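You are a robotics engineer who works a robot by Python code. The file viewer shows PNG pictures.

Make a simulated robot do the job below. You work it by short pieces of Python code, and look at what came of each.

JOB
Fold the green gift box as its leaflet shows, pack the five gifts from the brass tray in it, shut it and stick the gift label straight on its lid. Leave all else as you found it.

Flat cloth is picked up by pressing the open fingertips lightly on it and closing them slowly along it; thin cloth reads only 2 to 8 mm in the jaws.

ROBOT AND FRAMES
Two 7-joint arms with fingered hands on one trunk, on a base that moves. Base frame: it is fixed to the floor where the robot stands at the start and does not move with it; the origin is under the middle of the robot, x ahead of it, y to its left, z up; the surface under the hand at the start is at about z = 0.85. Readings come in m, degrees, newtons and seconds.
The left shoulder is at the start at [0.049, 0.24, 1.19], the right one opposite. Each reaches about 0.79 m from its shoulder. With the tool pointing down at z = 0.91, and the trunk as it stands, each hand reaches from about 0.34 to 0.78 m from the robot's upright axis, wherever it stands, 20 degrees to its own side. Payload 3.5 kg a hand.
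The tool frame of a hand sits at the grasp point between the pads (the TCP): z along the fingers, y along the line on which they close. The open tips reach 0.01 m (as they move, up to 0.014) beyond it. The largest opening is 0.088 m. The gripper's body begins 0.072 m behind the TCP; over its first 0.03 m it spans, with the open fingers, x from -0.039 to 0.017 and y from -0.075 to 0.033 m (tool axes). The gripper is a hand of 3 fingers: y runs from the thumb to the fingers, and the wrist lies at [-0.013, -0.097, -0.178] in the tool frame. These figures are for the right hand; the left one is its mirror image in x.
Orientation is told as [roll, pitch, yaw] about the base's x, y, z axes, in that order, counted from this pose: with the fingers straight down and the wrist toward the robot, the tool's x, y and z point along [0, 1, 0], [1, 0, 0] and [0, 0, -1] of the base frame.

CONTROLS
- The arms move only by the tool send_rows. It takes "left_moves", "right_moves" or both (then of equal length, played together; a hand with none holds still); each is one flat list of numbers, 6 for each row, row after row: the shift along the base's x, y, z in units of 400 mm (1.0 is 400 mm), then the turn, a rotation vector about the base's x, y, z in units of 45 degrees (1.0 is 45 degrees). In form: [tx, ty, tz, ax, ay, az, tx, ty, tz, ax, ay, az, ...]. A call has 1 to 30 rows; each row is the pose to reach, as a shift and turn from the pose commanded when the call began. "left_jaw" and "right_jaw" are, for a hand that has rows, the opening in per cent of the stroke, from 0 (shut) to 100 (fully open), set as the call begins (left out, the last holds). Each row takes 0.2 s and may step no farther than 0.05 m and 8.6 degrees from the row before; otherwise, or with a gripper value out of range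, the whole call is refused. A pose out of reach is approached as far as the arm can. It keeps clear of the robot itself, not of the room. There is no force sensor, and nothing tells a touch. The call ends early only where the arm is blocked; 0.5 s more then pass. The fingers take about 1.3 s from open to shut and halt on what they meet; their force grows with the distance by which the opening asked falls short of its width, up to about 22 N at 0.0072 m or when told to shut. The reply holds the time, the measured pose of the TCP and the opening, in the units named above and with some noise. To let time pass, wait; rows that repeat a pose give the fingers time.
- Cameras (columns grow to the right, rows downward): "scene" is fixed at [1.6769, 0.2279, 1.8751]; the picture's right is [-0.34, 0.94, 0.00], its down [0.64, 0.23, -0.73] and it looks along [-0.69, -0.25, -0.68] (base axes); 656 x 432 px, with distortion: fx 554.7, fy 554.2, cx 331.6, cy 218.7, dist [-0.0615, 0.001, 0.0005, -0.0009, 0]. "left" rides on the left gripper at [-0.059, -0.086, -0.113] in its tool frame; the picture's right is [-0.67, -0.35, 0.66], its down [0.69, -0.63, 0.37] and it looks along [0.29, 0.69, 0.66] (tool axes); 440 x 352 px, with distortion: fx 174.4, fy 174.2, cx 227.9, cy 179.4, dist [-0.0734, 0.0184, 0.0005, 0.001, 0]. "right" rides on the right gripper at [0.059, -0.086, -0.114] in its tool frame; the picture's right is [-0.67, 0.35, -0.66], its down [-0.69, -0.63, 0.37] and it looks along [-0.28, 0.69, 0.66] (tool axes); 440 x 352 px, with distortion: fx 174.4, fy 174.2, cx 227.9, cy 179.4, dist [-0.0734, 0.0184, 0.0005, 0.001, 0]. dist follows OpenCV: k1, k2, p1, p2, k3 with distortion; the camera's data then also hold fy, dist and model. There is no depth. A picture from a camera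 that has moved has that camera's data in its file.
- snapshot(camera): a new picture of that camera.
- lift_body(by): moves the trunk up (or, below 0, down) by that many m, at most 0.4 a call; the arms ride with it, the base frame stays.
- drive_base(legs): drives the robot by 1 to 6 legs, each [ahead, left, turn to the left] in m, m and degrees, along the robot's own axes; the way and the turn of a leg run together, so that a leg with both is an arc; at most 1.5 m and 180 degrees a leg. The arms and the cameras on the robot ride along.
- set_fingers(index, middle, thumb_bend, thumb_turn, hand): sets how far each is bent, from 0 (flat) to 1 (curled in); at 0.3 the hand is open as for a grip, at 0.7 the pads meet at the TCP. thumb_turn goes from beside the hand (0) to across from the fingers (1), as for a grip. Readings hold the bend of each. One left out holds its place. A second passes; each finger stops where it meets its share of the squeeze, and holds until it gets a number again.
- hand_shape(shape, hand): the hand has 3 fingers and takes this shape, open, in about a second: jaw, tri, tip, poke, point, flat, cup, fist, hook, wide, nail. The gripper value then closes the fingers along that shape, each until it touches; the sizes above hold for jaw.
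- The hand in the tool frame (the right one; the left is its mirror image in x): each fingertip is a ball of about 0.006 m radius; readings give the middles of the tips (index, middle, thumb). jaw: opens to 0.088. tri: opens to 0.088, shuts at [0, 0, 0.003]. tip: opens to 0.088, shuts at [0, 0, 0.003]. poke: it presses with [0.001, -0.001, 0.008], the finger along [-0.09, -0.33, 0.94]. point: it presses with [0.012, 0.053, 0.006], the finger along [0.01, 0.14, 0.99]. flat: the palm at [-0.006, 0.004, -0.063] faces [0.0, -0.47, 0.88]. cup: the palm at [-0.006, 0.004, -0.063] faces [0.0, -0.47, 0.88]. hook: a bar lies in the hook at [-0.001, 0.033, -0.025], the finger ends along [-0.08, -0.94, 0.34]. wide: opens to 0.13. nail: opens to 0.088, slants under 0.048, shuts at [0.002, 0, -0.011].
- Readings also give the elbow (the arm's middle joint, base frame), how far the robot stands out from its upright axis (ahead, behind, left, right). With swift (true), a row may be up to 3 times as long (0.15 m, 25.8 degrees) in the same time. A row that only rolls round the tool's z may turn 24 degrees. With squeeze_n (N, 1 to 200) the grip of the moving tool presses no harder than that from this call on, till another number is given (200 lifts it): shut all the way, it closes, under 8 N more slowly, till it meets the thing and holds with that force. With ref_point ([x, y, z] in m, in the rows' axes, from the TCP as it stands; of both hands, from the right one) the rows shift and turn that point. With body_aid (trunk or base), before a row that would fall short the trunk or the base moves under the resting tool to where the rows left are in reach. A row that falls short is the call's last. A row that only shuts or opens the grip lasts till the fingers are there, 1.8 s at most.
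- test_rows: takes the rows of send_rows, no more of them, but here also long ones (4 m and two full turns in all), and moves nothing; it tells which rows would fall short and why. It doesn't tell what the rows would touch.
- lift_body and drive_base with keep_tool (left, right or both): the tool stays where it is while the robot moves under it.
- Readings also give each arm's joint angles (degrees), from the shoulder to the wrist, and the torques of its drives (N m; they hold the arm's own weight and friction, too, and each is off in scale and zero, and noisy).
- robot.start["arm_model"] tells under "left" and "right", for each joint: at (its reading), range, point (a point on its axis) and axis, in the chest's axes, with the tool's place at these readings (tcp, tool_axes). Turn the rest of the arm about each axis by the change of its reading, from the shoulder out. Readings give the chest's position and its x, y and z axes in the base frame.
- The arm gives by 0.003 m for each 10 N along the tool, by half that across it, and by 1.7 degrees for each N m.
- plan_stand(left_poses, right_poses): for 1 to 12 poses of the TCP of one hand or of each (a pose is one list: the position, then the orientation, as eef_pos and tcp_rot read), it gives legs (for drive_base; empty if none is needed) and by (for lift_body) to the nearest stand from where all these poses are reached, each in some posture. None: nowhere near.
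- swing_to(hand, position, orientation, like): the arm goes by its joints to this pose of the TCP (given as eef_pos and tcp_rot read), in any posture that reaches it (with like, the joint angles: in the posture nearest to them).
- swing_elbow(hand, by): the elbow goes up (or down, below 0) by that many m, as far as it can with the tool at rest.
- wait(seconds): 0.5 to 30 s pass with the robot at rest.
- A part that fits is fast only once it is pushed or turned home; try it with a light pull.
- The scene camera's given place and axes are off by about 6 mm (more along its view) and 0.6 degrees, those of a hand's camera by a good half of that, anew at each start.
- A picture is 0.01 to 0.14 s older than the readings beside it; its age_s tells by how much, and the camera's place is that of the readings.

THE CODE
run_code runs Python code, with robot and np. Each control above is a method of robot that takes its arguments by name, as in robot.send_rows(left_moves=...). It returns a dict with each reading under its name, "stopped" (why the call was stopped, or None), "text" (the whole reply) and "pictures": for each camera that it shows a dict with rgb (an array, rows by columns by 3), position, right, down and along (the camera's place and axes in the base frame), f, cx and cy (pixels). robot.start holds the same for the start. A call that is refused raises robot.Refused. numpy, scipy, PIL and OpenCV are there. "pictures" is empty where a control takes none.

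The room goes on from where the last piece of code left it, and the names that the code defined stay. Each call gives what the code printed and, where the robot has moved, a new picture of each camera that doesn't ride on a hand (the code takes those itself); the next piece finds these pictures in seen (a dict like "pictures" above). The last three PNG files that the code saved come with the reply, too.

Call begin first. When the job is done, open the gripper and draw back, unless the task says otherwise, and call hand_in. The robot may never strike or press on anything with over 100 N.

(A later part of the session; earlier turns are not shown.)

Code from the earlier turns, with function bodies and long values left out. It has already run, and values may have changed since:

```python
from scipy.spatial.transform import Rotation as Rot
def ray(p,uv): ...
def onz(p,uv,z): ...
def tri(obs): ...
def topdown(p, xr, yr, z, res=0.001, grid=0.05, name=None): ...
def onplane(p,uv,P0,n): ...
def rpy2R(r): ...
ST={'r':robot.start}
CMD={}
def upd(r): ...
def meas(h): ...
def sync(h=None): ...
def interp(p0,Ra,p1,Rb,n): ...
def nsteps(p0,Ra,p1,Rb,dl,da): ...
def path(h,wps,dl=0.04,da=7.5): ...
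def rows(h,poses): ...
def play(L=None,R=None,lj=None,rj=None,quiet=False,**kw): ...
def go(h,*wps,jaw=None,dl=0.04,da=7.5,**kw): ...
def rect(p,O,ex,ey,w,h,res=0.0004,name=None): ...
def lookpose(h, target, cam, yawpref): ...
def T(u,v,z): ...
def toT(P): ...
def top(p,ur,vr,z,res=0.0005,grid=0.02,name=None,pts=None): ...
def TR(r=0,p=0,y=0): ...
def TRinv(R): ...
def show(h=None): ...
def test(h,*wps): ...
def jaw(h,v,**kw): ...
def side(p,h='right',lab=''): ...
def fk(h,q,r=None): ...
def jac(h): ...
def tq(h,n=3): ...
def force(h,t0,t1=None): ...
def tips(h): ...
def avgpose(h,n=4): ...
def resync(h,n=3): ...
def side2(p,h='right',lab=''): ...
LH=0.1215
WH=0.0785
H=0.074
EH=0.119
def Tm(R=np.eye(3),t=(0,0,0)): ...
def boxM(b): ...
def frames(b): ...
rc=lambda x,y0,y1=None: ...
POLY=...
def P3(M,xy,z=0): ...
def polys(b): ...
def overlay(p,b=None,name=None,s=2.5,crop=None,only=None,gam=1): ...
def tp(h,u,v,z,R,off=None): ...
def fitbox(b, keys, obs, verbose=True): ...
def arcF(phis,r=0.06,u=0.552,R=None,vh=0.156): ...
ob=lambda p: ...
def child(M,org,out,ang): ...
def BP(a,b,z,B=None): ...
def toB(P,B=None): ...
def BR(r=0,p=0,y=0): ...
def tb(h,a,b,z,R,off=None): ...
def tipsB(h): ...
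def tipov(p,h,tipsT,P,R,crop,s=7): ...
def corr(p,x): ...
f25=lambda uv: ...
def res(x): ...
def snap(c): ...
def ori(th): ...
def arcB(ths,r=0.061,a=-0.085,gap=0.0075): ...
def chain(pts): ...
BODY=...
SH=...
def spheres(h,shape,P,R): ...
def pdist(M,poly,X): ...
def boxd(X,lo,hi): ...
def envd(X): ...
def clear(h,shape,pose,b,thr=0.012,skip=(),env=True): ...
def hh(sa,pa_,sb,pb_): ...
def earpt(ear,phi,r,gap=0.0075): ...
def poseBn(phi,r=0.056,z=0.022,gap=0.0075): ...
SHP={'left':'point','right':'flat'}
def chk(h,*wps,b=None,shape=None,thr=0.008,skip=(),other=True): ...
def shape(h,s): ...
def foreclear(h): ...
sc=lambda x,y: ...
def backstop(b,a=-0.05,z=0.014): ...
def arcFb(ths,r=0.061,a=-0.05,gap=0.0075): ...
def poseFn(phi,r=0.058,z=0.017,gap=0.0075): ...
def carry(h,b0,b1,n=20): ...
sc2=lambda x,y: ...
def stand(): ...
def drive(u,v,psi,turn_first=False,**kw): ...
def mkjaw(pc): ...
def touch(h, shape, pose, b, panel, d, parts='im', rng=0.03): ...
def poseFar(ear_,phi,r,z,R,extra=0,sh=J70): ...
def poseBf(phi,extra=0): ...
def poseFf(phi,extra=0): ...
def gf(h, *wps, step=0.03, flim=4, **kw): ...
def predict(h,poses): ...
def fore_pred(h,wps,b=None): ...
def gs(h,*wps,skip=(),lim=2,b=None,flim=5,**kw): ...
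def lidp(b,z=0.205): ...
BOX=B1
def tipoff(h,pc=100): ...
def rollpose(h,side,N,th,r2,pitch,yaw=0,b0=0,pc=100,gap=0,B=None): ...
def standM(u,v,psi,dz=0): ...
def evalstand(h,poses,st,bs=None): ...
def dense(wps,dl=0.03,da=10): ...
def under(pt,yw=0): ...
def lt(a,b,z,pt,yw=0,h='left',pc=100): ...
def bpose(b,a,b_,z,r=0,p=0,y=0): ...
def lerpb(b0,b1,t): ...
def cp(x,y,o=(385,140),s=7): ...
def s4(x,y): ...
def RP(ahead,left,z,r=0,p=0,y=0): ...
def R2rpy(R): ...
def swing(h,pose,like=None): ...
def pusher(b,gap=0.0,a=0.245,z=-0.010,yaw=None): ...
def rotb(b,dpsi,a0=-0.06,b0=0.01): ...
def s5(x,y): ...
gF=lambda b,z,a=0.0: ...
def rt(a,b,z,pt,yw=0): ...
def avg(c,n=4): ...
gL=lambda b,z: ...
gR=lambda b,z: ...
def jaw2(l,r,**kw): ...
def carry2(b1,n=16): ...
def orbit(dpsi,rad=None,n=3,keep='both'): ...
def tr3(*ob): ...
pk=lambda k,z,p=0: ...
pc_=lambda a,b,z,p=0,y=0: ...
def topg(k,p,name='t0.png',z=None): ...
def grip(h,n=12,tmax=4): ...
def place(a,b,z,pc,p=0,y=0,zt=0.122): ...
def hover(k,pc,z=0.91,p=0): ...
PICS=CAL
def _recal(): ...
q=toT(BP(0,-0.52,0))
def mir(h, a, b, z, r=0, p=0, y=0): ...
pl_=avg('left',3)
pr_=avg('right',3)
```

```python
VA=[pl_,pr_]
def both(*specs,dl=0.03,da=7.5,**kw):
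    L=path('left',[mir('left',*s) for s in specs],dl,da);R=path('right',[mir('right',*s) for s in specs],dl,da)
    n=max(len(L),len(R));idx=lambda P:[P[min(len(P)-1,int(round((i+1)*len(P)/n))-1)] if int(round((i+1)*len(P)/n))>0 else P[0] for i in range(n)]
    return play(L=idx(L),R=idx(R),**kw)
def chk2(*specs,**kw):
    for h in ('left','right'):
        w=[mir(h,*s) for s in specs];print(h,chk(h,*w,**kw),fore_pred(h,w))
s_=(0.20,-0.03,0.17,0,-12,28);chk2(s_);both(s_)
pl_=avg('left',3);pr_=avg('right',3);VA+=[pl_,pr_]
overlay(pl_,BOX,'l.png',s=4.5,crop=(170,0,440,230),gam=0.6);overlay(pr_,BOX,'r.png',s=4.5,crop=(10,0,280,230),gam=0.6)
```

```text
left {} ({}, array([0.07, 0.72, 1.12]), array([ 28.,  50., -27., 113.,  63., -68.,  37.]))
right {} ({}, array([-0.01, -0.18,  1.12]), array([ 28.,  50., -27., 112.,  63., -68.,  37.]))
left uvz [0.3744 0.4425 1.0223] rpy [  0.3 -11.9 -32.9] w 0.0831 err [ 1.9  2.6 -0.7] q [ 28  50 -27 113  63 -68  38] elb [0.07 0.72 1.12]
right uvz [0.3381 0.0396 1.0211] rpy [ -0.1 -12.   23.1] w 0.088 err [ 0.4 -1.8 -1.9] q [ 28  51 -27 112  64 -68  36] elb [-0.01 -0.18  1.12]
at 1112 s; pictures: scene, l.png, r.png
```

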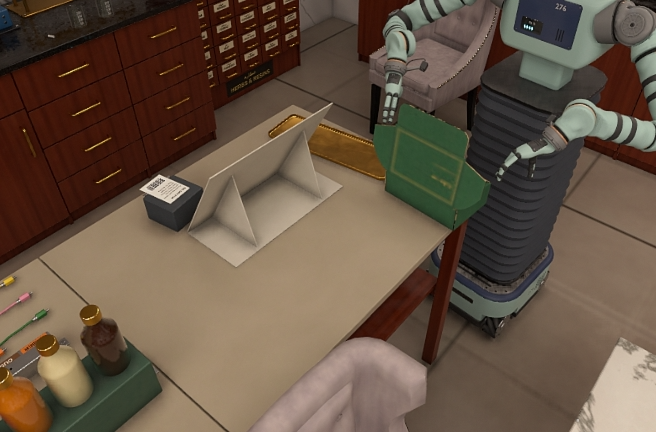

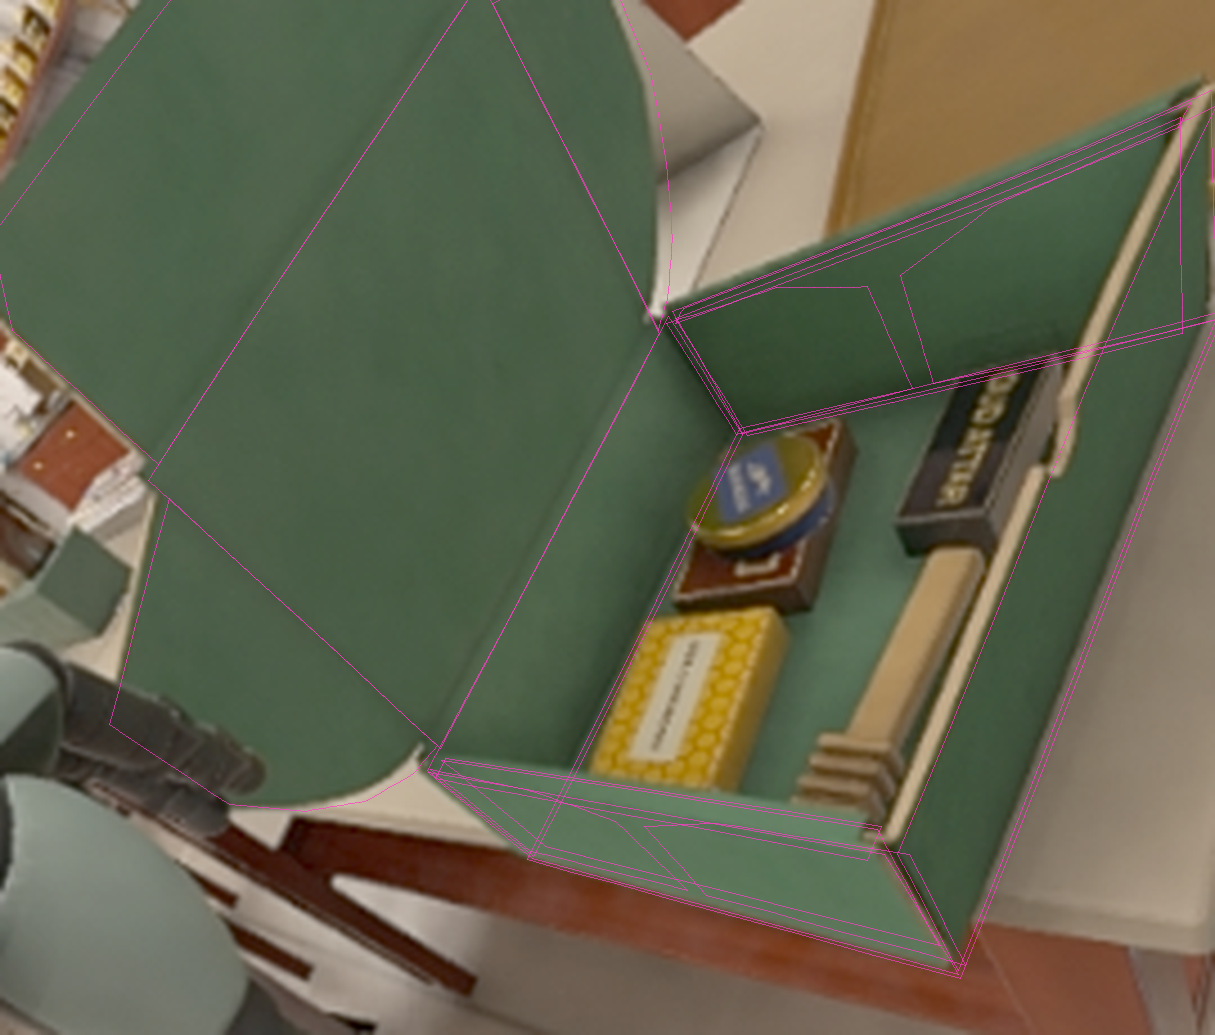

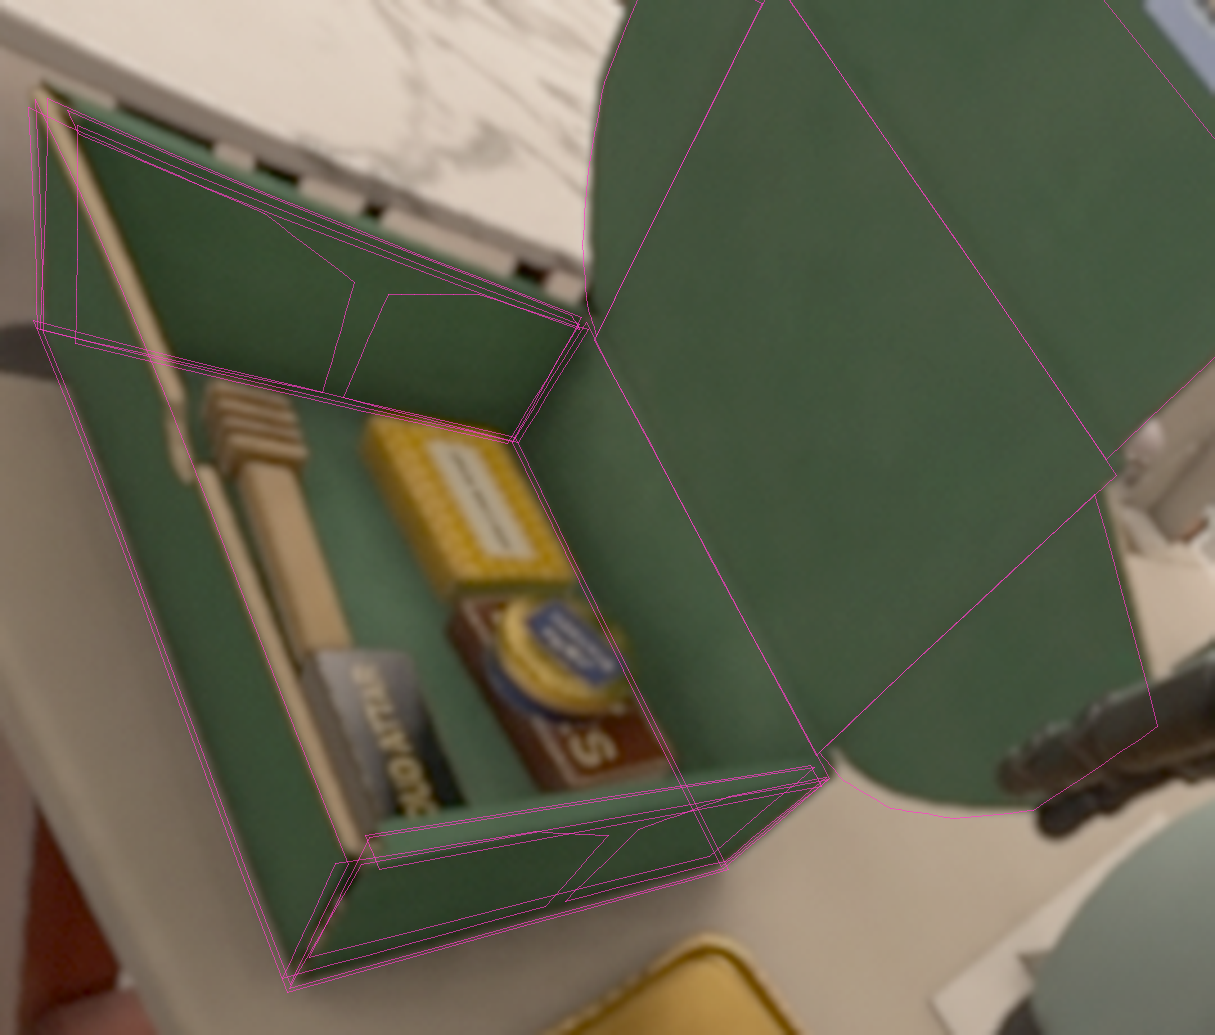

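```python
cl=lambda x,y:(np.array([170+x/4.5,y/4.5]))*2.5
cr=lambda x,y:(np.array([10+x/4.5,y/4.5]))*2.5
pts={'FtopN':((VA[2],cl(893,843)),(VA[3],cr(42,92))),'FtopX':((VA[2],cl(1207,87)),(VA[3],cr(358,860))),'notchN':((VA[2],cl(1040,468)),(VA[3],cr(178,400))),'notchX':((VA[2],cl(1068,397)),(VA[3],cr(203,466))),
'hingeN':((VA[2],cl(420,748)),(VA[3],cr(594,317))),'hingeX':((VA[2],cl(650,320)),(VA[3],cr(832,750))),
'DnTop':((VA[0],(567,342)),(VA[1],(411,53))),'DfTop':((VA[0],(725,53)),(VA[1],(581,339))),
'LtopN':((VA[2],cl(141,470)),(VA[1],(453,72)),(VA[0],(577,250))),'LtopX':((VA[3],cr(1122,466)),(VA[0],(686,66)),(VA[1],(566,248))),
'KtopN':((VA[0],(531,167)),(VA[1],(506,7))),'KtopX':((VA[0],(632,8)),(VA[1],(611,156)))}
for k,o in pts.items():
    X,e=tr3(*o);print(k,toB(T(*X)).round(4),round(e,1))
f=frames(BOX)
for k,xy in (('F',(0.074,-0.119)),('L',(0,0.1085)),('Dn',(0.065,-0.122)),('L',(0.151,0.1085)),('K',(0.066,0.088))):print(k,toB(P3(f[k],xy)[0]).round(4))
print(H,WH,LH,EH,BOX)
```

```text
FtopN [-0.1178 -0.0789  0.0759] 0.1
FtopX [ 0.1194 -0.0777  0.0751] 1.0
notchN [-0.0114 -0.0786  0.0765] 0.4
notchX [ 0.0106 -0.0789  0.0772] 0.6
hingeN [-0.1139  0.0785  0.0804] 0.7
hingeX [0.1104 0.0815 0.0791] 0.2
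DnTop [-0.174   0.069   0.1945] 0.1
DfTop [0.1734 0.0727 0.1973] 0.5
LtopN [-0.1072  0.0684  0.225 ] 1.4
LtopX [0.1085 0.0667 0.227 ] 1.0
KtopN [-0.0884  0.0628  0.2916] 0.2
KtopX [0.0846 0.0614 0.2942] 0.5
F [-0.119  -0.0796  0.0725]
L [-0.1085  0.0796  0.0723]
Dn [-0.1735  0.0705  0.194 ]
L [-0.1085  0.0684  0.2229]
K [-0.088   0.0635  0.2887]
0.074 0.0785 0.1215 0.119 {'u': 0.385, 'v': 0.238, 'z': 0.853, 'yaw': 265, 'roll': 0, 'pitch': 0, 'F': 88, 'B': 88, 'Fn': 90, 'Ff': 90, 'Bn': 90, 'Bf': 90, 'N': 90, 'N1': 90, 'N2': 90, 'X': 90, 'X1': 90, 'X2': 90, 'L': np.float64(6.251930384850079), 'Dn': 0, 'Df': 0, 'K': 0}
at 1112 s; pictures: none, as the robot has not moved
```

```python
H=0.0775
for k in ('F','B'):POLY[k][1:3,0]=H
for k in ('N','X'):POLY[k][1:3,0]=0.078;POLY[k+'2'][1:3,0]=0.075
POLY['K'][2:4,0]=0.0675
POLY['Dn'][5,1]=-0.120;POLY['Df'][5,1]=0.120
def frames(b):
    M=boxM(b);f={'base':M}
    f['F']=child(M,(0,-WH,0),(0,-1,0),b['F']);f['B']=child(M,(0,WH,0),(0,1,0),b['B'])
    f['Fn']=child(f['F'],(0,-EH,0),(0,-1,0),b['Fn']);f['Ff']=child(f['F'],(0,EH,0),(0,1,0),b['Ff'])
    f['Bn']=child(f['B'],(0,EH,0),(0,1,0),b['Bn']);f['Bf']=child(f['B'],(0,-EH,0),(0,-1,0),b['Bf'])
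    for k,s in (('N',-1),('X',1)):
        f[k]=child(M,(s*LH,0,0),(s,0,0),b[k]);f[k+'1']=child(f[k],(0.078,0,0),(1,0,0),b[k+'1']);f[k+'2']=child(f[k+'1'],(0.009,0,0),(1,0,0),b[k+'2'])
    f['L']=child(f['B'],(H,0,0),(1,0,0),b['L'])
    f['Dn']=child(f['L'],(0,0.1085,0),(0,1,0),b['Dn']);f['Df']=child(f['L'],(0,-0.1085,0),(0,-1,0),b['Df'])
    f['K']=child(f['L'],(0.151,0,0),(1,0,0),b['K'])
    return f
BOX.update(F=89.5,B=89,L=5.5,yaw=265.3)
print(BODY)
from scipy.optimize import brentq
def gap(h,shape,pose,b,panels,parts):
    f=frames(b);S=spheres(h,shape,*pose)
    return min((pdist(f[n],POLY[n],S[k][0])-S[k][1]).min() for n in panels for k in parts)
def Gpose(h,th,pc=57,r=0.048,l=0.102,lean=10,pit=-5,B=None,g=0.0,gl=0.0):
    b=dict(B or BOX,Dn=th,Df=th);fl='Df' if h=='right' else 'Dn';s=1 if h=='right' else -1
    M=frames(b)[fl];sh=mkjaw(pc);tt=np.array(SH[sh]['t'][-1][:3])*0.001*[s,1,1];n=M[:3,2]
    c=(M@np.array([r,l*s,-0.009,1]))[:3];ax=boxM(b)[:3,0];bd=frames(b)['L'][:3,2];L0=frames(b)['L'][:3,3]
    def pose(y):
        R=Rot.from_rotvec(ax*np.radians(lean)).as_matrix()@TR(0,pit,b['yaw']+90+s*y);P=(c-R@tt,R)
        P=touch(h,sh,P,b,fl,n,parts='t',rng=0.02);return (P[0]-g*n,R)
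    def f(y):
        S=spheres(h,sh,*pose(y));return min((((S[k][0]-L0)@bd)-S[k][1]).min() for k in 'im')-gl
    y=brentq(f,20,135);return pose(y),y,b
for th in (0,15,30,60,90,105,122):
    ps,y,b=Gpose('right',th);sh=mkjaw(57)
    tp_=np.array([toB(ps[0]+ps[1]@(np.array(SH[sh][k][-1][:3])*0.001)) for k in 'imt'])
    print(th,round(y),tp_.round(3).tolist(),clear('right',sh,ps,b,0.02),hh(sh,Gpose('left',th)[0],sh,ps)[0])
```

```text
{'wrist': [array([ -13.,  -97., -178.,   48.]), array([ -12.66666667,  -94.        , -174.        ,   46.88888889]), array([ -12.33333333,  -91.        , -170.        ,   45.77777778]), array([ -12.        ,  -88.        , -166.        ,   44.66666667]), array([ -11.66666667,  -85.        , -162.        ,   43.55555556]), array([ -11.33333333,  -82.        , -158.        ,   42.44444444]), array([ -11.        ,  -79.        , -154.        ,   41.33333333]), array([ -10.66666667,  -76.        , -150.        ,   40.22222222]), array([ -10.33333333,  -73.        , -146.        ,   39.11111111]), array([ -10.,  -70., -142.,   38.]), array([ -10.,  -70., -142.,   38.]), array([  -9.75,  -66.5 , -137.  ,   37.  ]), array([  -9.5,  -63. , -132. ,   36. ]), array([  -9.25,  -59.5 , -127.  ,   35.  ]), array([  -9.,  -56., -122.,   34.])], 'palm': [array([ -12.,  -40., -102.,   18.]), array([-12.        , -35.        , -99.33333333,  17.33333333]), array([-12.        , -30.        , -96.66666667,  16.66666667]), array([-12., -25., -94.,  16.]), array([-12.        , -20.        , -91.33333333,  15.33333333]), array([-12.        , -15.        , -88.66666667,  14.66666667]), array([-12., -10., -86.,  14.]), array([-12., -10., -86.,  14.]), array([-11.875,  -5.625, -83.5  ,  13.375]), array([-11.75,  -1.25, -81.  ,  12.75]), array([-11.625,   3.125, -78.5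  ,  12.125]), array([-11.5,   7.5, -76. ,  11.5]), array([-11.375,  11.875, -73.5  ,  10.875]), array([-11.25,  16.25, -71.  ,  10.25]), array([-11.125,  20.625, -68.5  ,   9.625]), array([-11.,  25., -66.,   9.]), array([   0.,  -40., -102.,   18.]), array([  0.66666667, -35.        , -99.33333333,  17.33333333]), array([  1.33333333, -30.        , -96.66666667,  16.66666667]), array([  2., -25., -94.,  16.]), array([  2.66666667, -20.        , -91.33333333,  15.33333333]), array([  3.33333333, -15.        , -88.66666667,  14.66666667]), array([  4., -10., -86.,  14.]), array([  4., -10., -86.,  14.]), array([  4.25 ,  -5.625, -83.5  ,  13.375]), array([  4.5 ,  -1.25, -81.  ,  12.75]), array([  4.75 ,   3.125, -78.5  ,  12.125]), array([  5. ,   7.5, -76. ,  11.5]), array([  5.25 ,  11.875, -73.5  ,  10.875]), array([  5.5 ,  16.25, -71.  ,  10.25]), array([  5.75 ,  20.625, -68.5  ,   9.625]), array([  6.,  25., -66.,   9.])], 'cam': [array([  59.,  -86., -114.,   20.]), array([  61.33333333,  -89.33333333, -117.33333333,   19.33333333]), array([  63.66666667,  -92.66666667, -120.66666667,   18.66666667]), array([  66.,  -96., -124.,   18.]), array([  55.,  -86., -125.,   10.]), array([  50.  ,  -83.75, -126.25,   10.  ]), array([  45. ,  -81.5, -127.5,   10. ]), array([  40.  ,  -79.25, -128.75,   10.  ]), array([  35.,  -77., -130.,   10.]), array([  30.  ,  -74.75, -131.25,   10.  ]), array([  25. ,  -72.5, -132.5,   10. ]), array([  20.  ,  -70.25, -133.75,   10.  ]), array([  15.,  -68., -135.,   10.])]}
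0 116 [[0.103, 0.051, 0.177], [0.095, 0.063, 0.179], [0.156, 0.083, 0.179]] [('palm', 'L', 12), ('palm', 'Df', 20), ('palm', 'K', -1), ('i', 'L', 14), ('i', 'Df', 14), ('i', 'K', 16), ('m', 'L', 2), ('m', 'Df', 8), ('m', 'K', 1), ('t', 'Df', 0)] 0.166
15 103 [[0.098, 0.051, 0.178], [0.094, 0.064, 0.18], [0.158, 0.07, 0.178]] [('palm', 'L', 14), ('palm', 'K', 0), ('i', 'L', 14), ('i', 'Df', 16), ('i', 'K', 17), ('m', 'L', 0), ('m', 'Df', 9), ('m', 'K', 1), ('t', 'Df', 0)] 0.162
30 91 [[0.093, 0.05, 0.179], [0.092, 0.064, 0.182], [0.155, 0.057, 0.177]] [('palm', 'L', 16), ('palm', 'K', 2), ('i', 'L', 14), ('i', 'Df', 19), ('i', 'K', 19), ('m', 'L', 0), ('m', 'Df', 11), ('m', 'K', 2), ('t', 'Df', 0)] 0.158
60 70 [[0.08, 0.05, 0.182], [0.084, 0.064, 0.184], [0.141, 0.035, 0.175]] [('palm', 'L', 20), ('palm', 'K', 6), ('i', 'L', 14), ('i', 'K', 20), ('m', 'L', 0), ('m', 'Df', 18), ('m', 'K', 1), ('t', 'Df', 0)] 0.143
90 59 [[0.06, 0.05, 0.183], [0.066, 0.063, 0.185], [0.116, 0.024, 0.174]] [('palm', 'K', 10), ('i', 'L', 14), ('m', 'L', 0), ('m', 'K', 1), ('t', 'Df', 0)] 0.108
105 59 [[0.047, 0.05, 0.183], [0.053, 0.063, 0.185], [0.103, 0.024, 0.174]] [('palm', 'K', 10), ('i', 'L', 14), ('m', 'L', 0), ('m', 'K', 1), ('t', 'Df', 0)] 0.082
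122 63 [[0.032, 0.05, 0.182], [0.037, 0.063, 0.184], [0.089, 0.027, 0.174]] [('palm', 'K', 9), ('i', 'L', 14), ('m', 'L', 0), ('m', 'K', 1), ('t', 'Df', 0)] 0.05
at 1112 s; pictures: none, as the robot has not moved
```

```python
GK=dict(pit=-8,lean=11)
def Gseq(h,B=None):
    s=1 if h=='right' else -1;B=B or BOX
    (P0,R0_),y0,_=Gpose(h,0,B=B,g=0.003,gl=0.003,**GK);ax=boxM(B)[:3,0]*s;bx=boxM(B)[:3,1]
    Rm=lambda y:Rot.from_rotvec(ax*s*np.radians(GK['lean'])).as_matrix()@TR(0,GK['pit'],B['yaw']+90+s*y)
    app=[(P0+0.04*ax-0.06*bx+[0,0,0.005],Rm(75)),(P0+0.03*ax-0.018*bx,Rm(95)),(P0+0.028*ax,Rm(y0)),(P0,R0_)]
    G_=[Gpose(h,t,B=B,**GK) for t in (0,10,20,30,45,60,75,90,105,115,122)]
    return app,G_,y0
for h in ('left','right'):
    app,G_,y0=Gseq(h);print(h,y0,[round(g[1]) for g in G_],chk(h,*app,thr=0.015))
    P=dense([CMD[h]]+app);bs=[BOX]*len(P)+[g[2] for g in G_];P+=[g[0] for g in G_]
    for d,dz in ((0.52,0),(0.45,0),(0.40,0),(0.45,0.05),(0.40,0.05)):
        q=toT(BP(0,-d,0));print('  ',d,dz,*evalstand(h,P,(q[0],q[1],BOX['yaw']-270,dz),bs))
    print([clear(h,mkjaw(57),g[0],g[2],0.04,skip=('L','K','Dn','Df','X','N','X1','N1','X2','N2','B')) for g in G_[:3]])
```

```text
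left 122.98670532348166 [116, 106, 98, 90, 79, 69, 62, 58, 57, 59, 61] {('m', 'L'): 11, ('m', 'Dn'): 11, ('palm', 'K'): 4, ('m', 'K'): 6, ('t', 'Dn'): 9}
   0.52 0 [ 64.   9. 107. -71.  12.  43.  71.] {} [0.07 0.72 1.12] [0.14 0.3  1.34]
   0.45 0 [ 83.  60. 100.  15.  23.  56. 110.] {} [0.09 0.74 1.11] [0.21 0.66 1.15]
   0.4 0 [ 75.  68.  98.   5.  24.  64. 114.] {} [0.1  0.75 1.12] [0.25 0.67 1.14]
   0.45 0.05 [ 78.  58.  93.  20.  25.  62. 101.] {} [0.07 0.73 1.14] [0.21 0.66 1.19]
   0.4 0.05 [ 70.  67.  92.  11.  27.  71. 105.] {} [0.08 0.74 1.14] [0.24 0.67 1.18]
[[], [], []]
right 122.98670532348169 [116, 106, 98, 90, 79, 69, 62, 58, 57, 59, 61] {('m', 'L'): 11, ('m', 'Df'): 11, ('palm', 'K'): 4, ('m', 'K'): 6, ('t', 'Df'): 9}
   0.52 0 [ 63.  11. 107. -70.  14.  43.  70.] {} [-0.01 -0.18  1.12] [0.14 0.21 1.35]
   0.45 0 [ 83.  60.  99.  15.  23.  55. 110.] {} [ 0.01 -0.21  1.12] [ 0.15 -0.15  1.15]
   0.4 0 [ 75.  68.  98.   5.  24.  63. 114.] {} [ 0.02 -0.22  1.12] [ 0.18 -0.17  1.15]
   0.45 0.05 [ 78.  58.  93.  20.  25.  62. 101.] {} [-0.01 -0.19  1.14] [ 0.14 -0.15  1.19]
   0.4 0.05 [ 70.  67.  92.  10.  27.  71. 105.] {} [ 0.   -0.21  1.14] [ 0.17 -0.17  1.18]
[[], [], []]
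at 1112 s; pictures: none, as the robot has not moved
```

```python
q=toT(BP(0,-0.43,0));drive(q[0],q[1],BOX['yaw']-270,keep_tool='both')
upd(robot.lift_body(by=0.03,keep_tool='both'));sync()
SQ={h:Gseq(h) for h in ('left','right')}
def go2(wl,wr,dl=0.02,da=6,**kw):
    L=[];R=[];cl_,cr_=CMD['left'],CMD['right']
    for a,b in zip(wl,wr):
        n=max(nsteps(*cl_,*a,dl,da),nsteps(*cr_,*b,dl,da));L+=interp(*cl_,*a,n);R+=interp(*cr_,*b,n);cl_,cr_=a,b
    return play(L=L,R=R,**kw)
for h in SQ:print(fore_pred(h,SQ[h][0]));test(h,*SQ[h][0])
go2(SQ['left'][0][:2],SQ['right'][0][:2])
ps_=snap('scene');pl_=snap('left');pr_=snap('right');overlay(ps_,BOX,'o.png',s=4,crop=(260,40,560,310));overlay(pl_,BOX,'l.png',gam=0.7);overlay(pr_,BOX,'r.png',gam=0.7)
```

```text
drive None [-0.047  0.276 -4.7  ]
left uvz [0.3744 0.4424 1.0221] rpy [  0.2 -11.7 -33.1] w 0.0831 err [0. 0. 0.] q [ 14  57 -22 132  59 -71  46] elb [0.09 0.74 1.12]
right uvz [0.338  0.0392 1.0204] rpy [  0.  -11.8  22.9] w 0.088 err [0. 0. 0.] q [ 14  56 -23 133  58 -72  48] elb [ 0.02 -0.22  1.11]
({}, array([0.27, 0.61, 1.22]), array([  59.,   39.,  -50.,   67.,  137., -101.,  -64.]))
every row is in reach
({}, array([ 0.21, -0.11,  1.21]), array([  59.,   37.,  -50.,   66.,  136., -101.,  -64.]))
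every row is in reach
left uvz [0.4455 0.3925 1.0352] rpy [  11.3   -7.1 -101. ] w 0.0831 err [-1.6 -1.3  1.5] q [ 44  50 -41  90 121 -76 -48] elb [0.21 0.69 1.19]
right uvz [0.4208 0.0765 1.0349] rpy [-11.1  -7.1  91.7] w 0.088 err [-0.1  2.3  1.2] q [ 45  50 -42  89 121 -76 -48] elb [ 0.15 -0.17  1.19]
at 1120 s; pictures: scene, o.png, l.png, r.png
```

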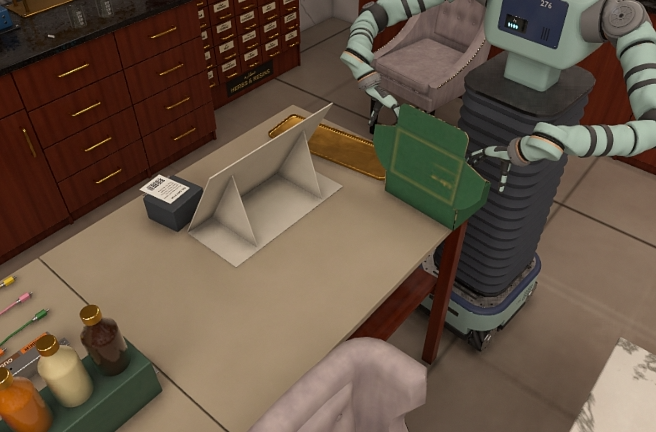

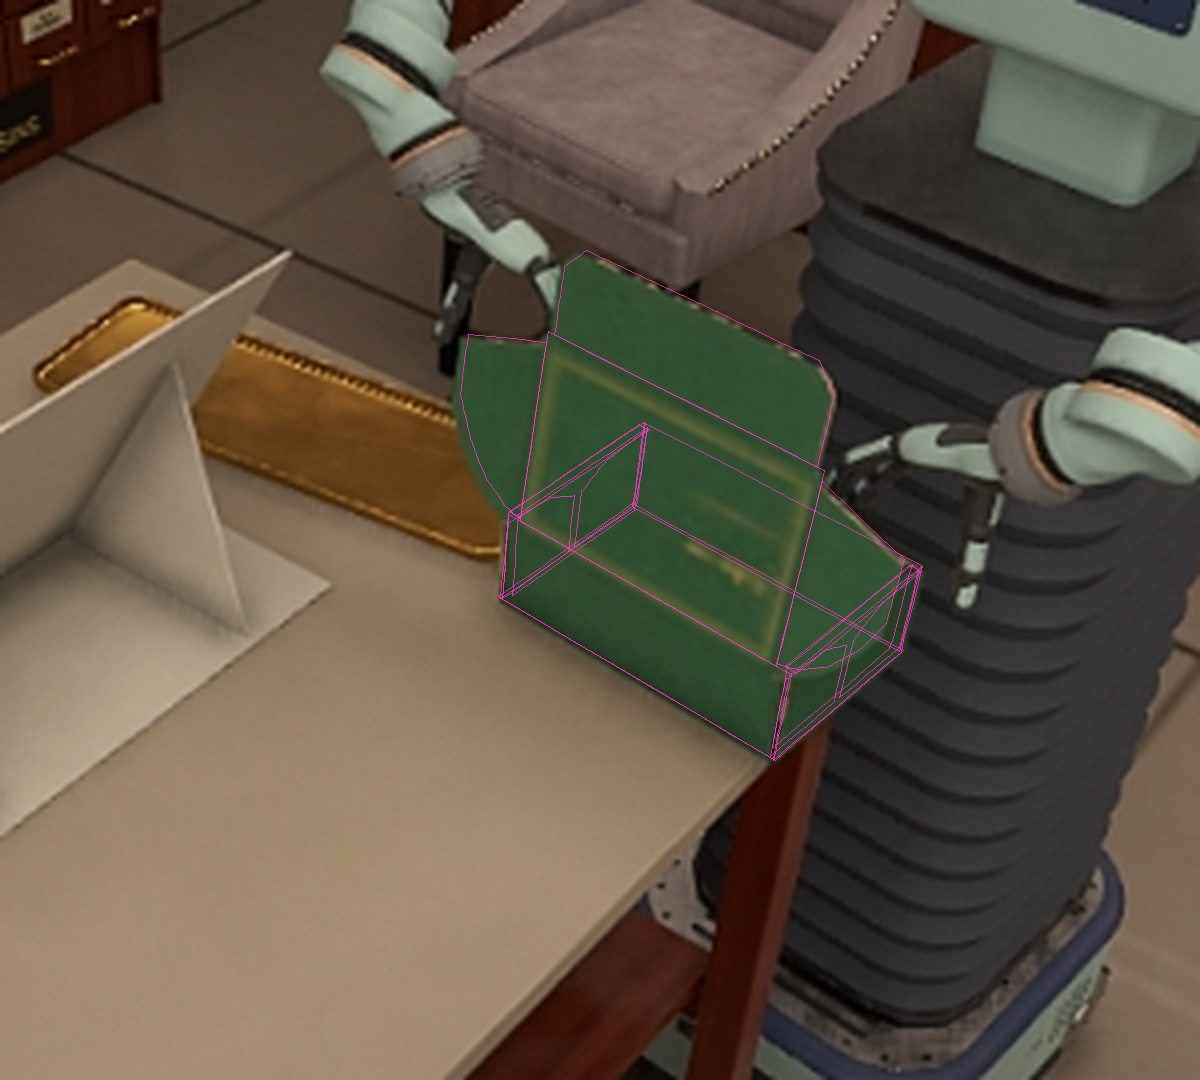

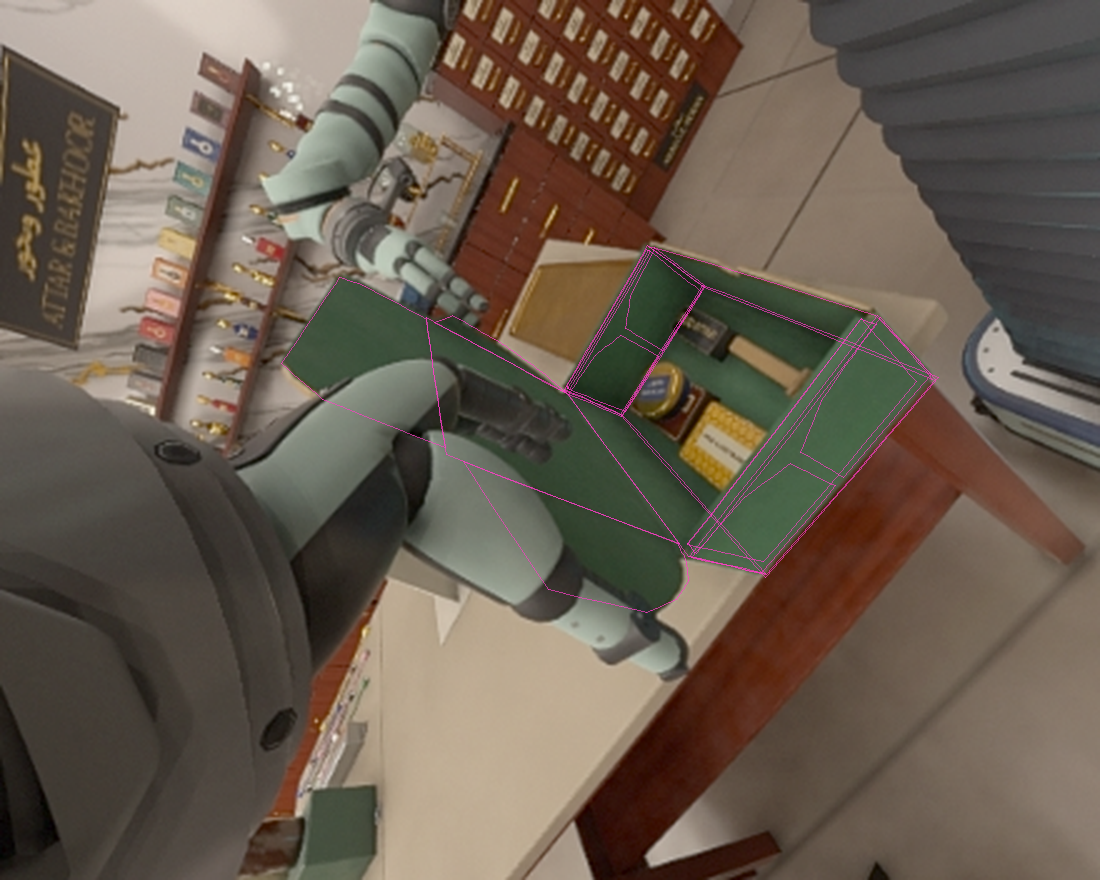

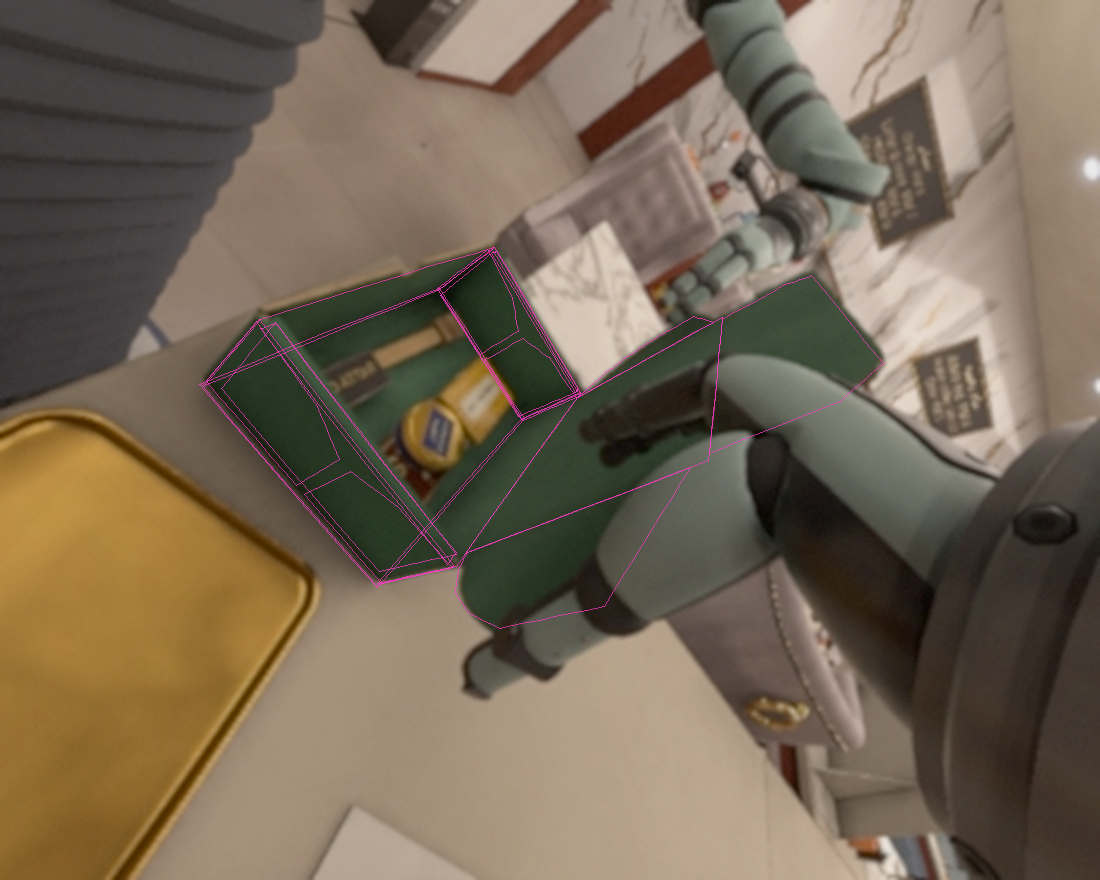

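```python
go2(SQ['left'][0][2:],SQ['right'][0][2:],dl=0.012,da=5,quiet=True)
jaw2(57,57);upd(robot.wait(seconds=0.8));SHP['left']=SHP['right']=mkjaw(57);show()
print(tipsB('left').round(3),tipsB('right').round(3))
ps0=snap('scene');overlay(ps0,BOX,'o0.png',s=4,crop=(260,40,560,310))
GL,GR=SQ['left'][1],SQ['right'][1]
go2([g[0] for g in GL[:5]],[g[0] for g in GR[:5]],dl=0.005,da=3)
b=GL[4][2];print(tipsB('left').round(3),tipsB('right').round(3))
ps_=snap('scene');pl_=snap('left');overlay(ps_,b,'o.png',s=4,crop=(260,40,560,310));overlay(pl_,b,'l.png',gam=0.7)
```

```text
left uvz [0.4616 0.3633 1.0358] rpy [   9.3   -2.1 -128.5] w 0.05 err [-1.   0.8  2.1] q [  58   38  -48   68  136 -102  -63] elb [0.27 0.61 1.21]
right uvz [0.4407 0.1051 1.0353] rpy [ -9.3  -2.2 119.1] w 0.0507 err [-0.6  2.5  1.6] q [  58   37  -48   67  136 -102  -63] elb [ 0.21 -0.11  1.22]
[[-0.108  0.044  0.179]
 [-0.1    0.057  0.182]
 [-0.157  0.084  0.178]] [[0.105 0.046 0.178]
 [0.097 0.057 0.181]
 [0.153 0.084 0.178]]
left uvz [0.4432 0.3511 1.0368] rpy [ 10.8 -10.  -85.8] w 0.0488 err [-0.5 -0.8  1.9] q [ 42  49 -42  99 102 -62 -28] elb [0.21 0.68 1.18]
right uvz [0.4246 0.1182 1.0382] rpy [-11.3  -9.9  76.6] w 0.0487 err [0.3 2.1 3.3] q [ 42  48 -43  98 101 -61 -28] elb [ 0.14 -0.17  1.18]
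[[-0.086  0.048  0.184]
 [-0.088  0.064  0.187]
 [-0.148  0.045  0.176]] [[0.085 0.05  0.185]
 [0.088 0.064 0.189]
 [0.146 0.045 0.178]]
at 1129 s; pictures: scene, o0.png, o.png, l.png
```

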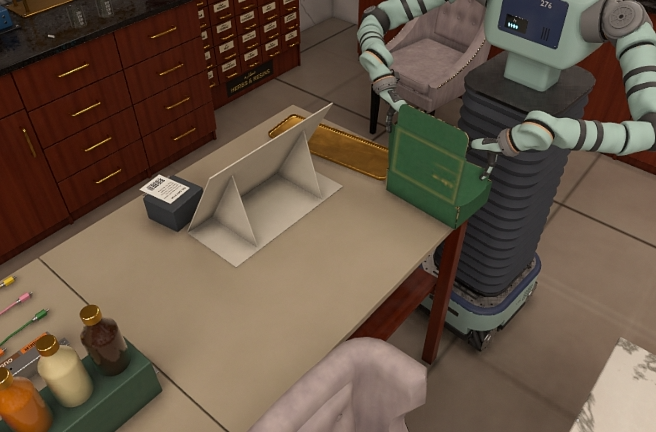

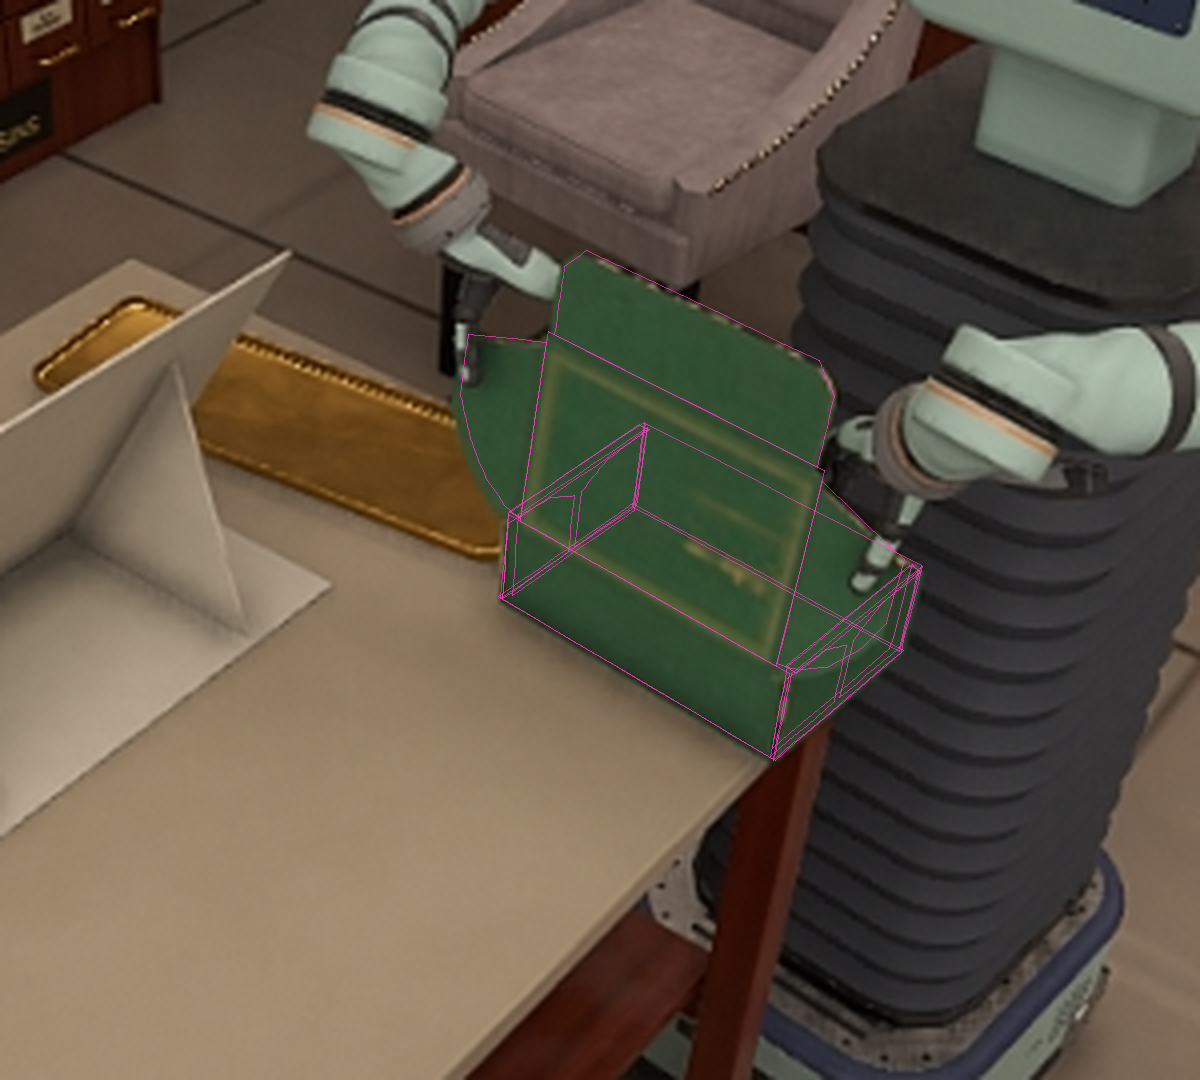

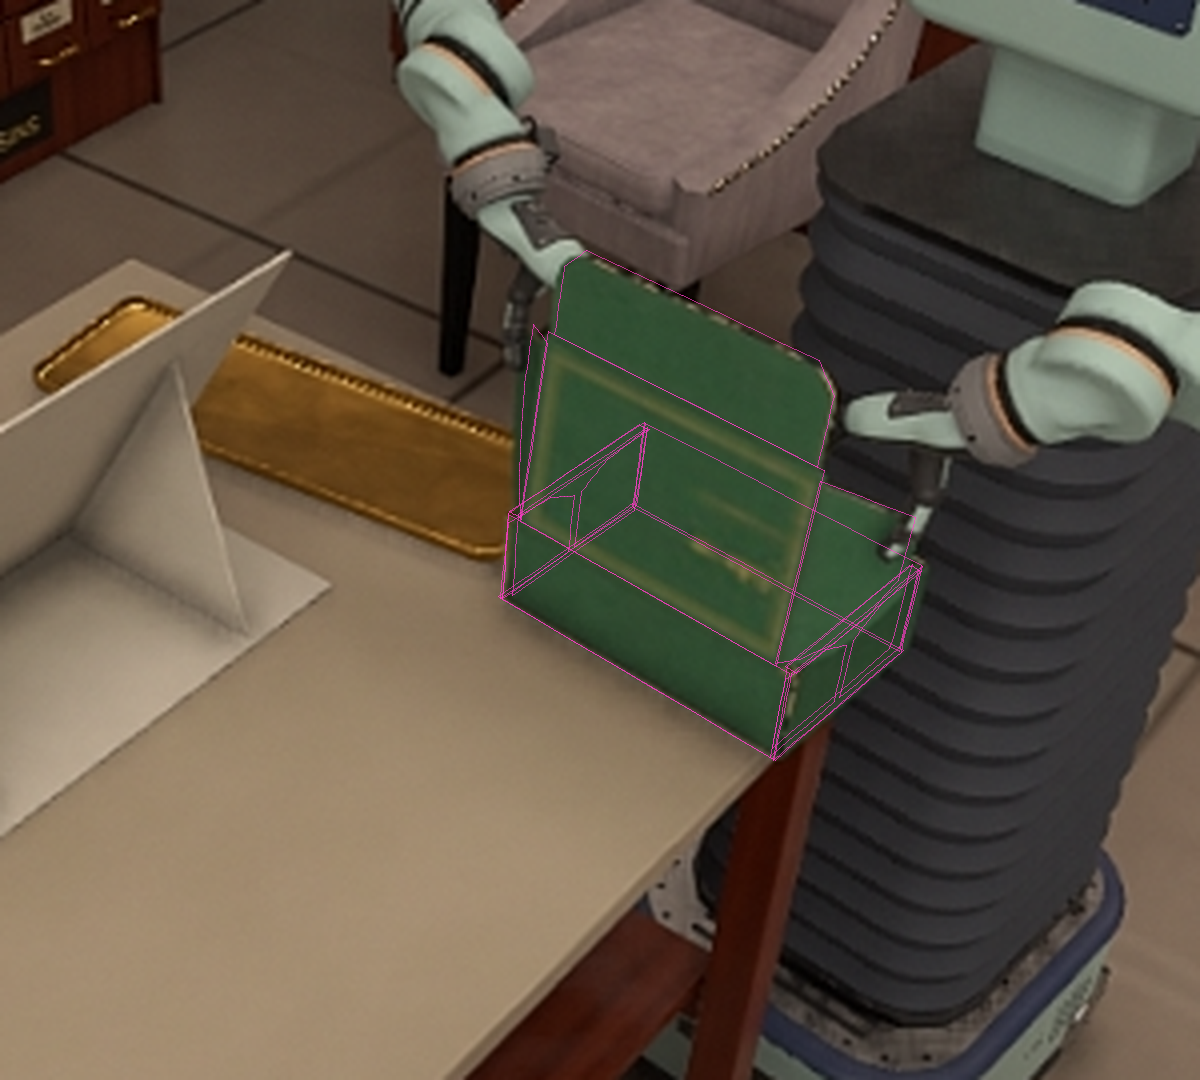

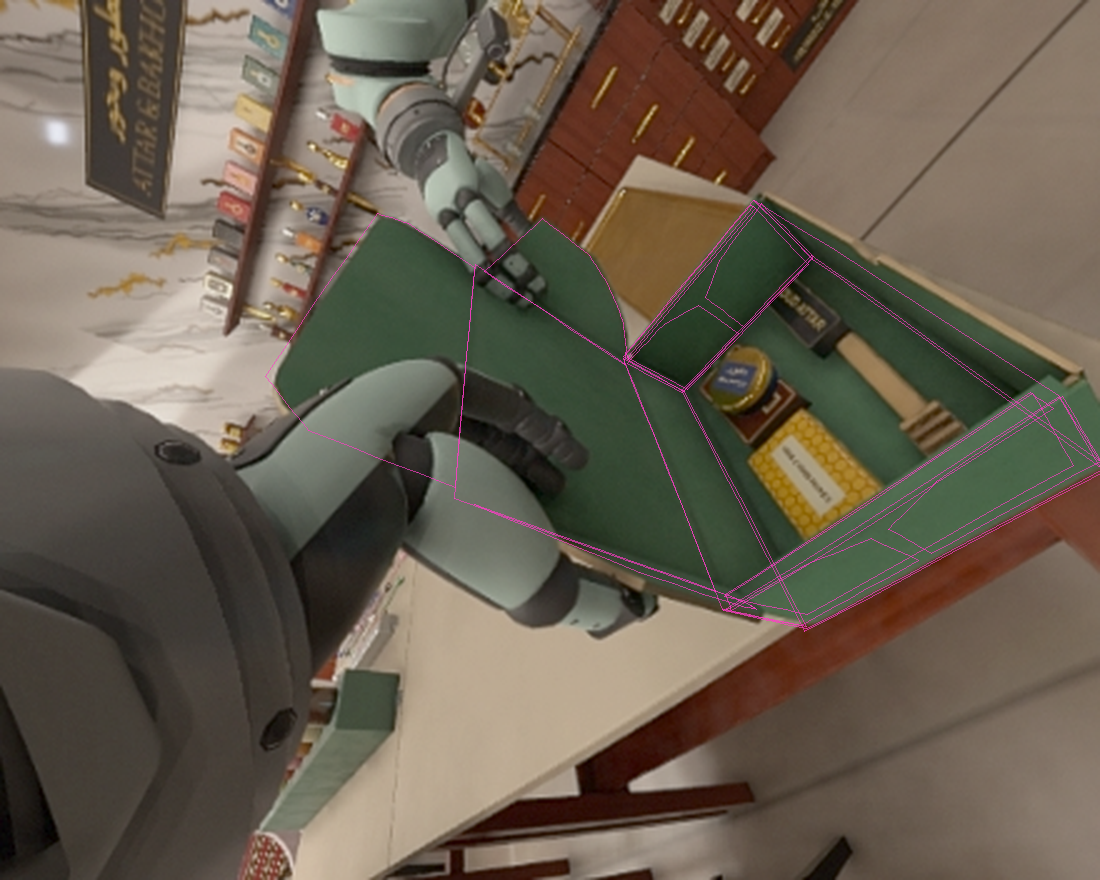

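```python
go2([g[0] for g in GL[5:9]],[g[0] for g in GR[5:9]],dl=0.005,da=3)
b=GL[8][2];print(tipsB('left').round(3),tipsB('right').round(3))
ps_=snap('scene');pl_=snap('left');pr_=snap('right');overlay(ps_,b,'o.png',s=4,crop=(260,40,560,310));overlay(pl_,b,'l.png',gam=0.7);overlay(pr_,b,'r.png',gam=0.7)
```

```text
left uvz [0.4283 0.3128 1.036 ] rpy [  9.7 -13.9 -63.7] w 0.0479 err [-1.9  1.5  0.6] q [ 36  43 -42 111  65 -59  14] elb [0.19 0.66 1.15]
right uvz [0.419  0.1608 1.0373] rpy [ -9.8 -13.6  54.7] w 0.051 err [1.3 2.5 1.9] q [ 38  42 -43 110  65 -60  14] elb [ 0.13 -0.15  1.15]
[[-0.052  0.048  0.186]
 [-0.058  0.06   0.188]
 [-0.105  0.024  0.173]] [[0.045 0.052 0.186]
 [0.052 0.064 0.19 ]
 [0.1   0.025 0.174]]
at 1132 s; pictures: scene, o.png, l.png, r.png
```

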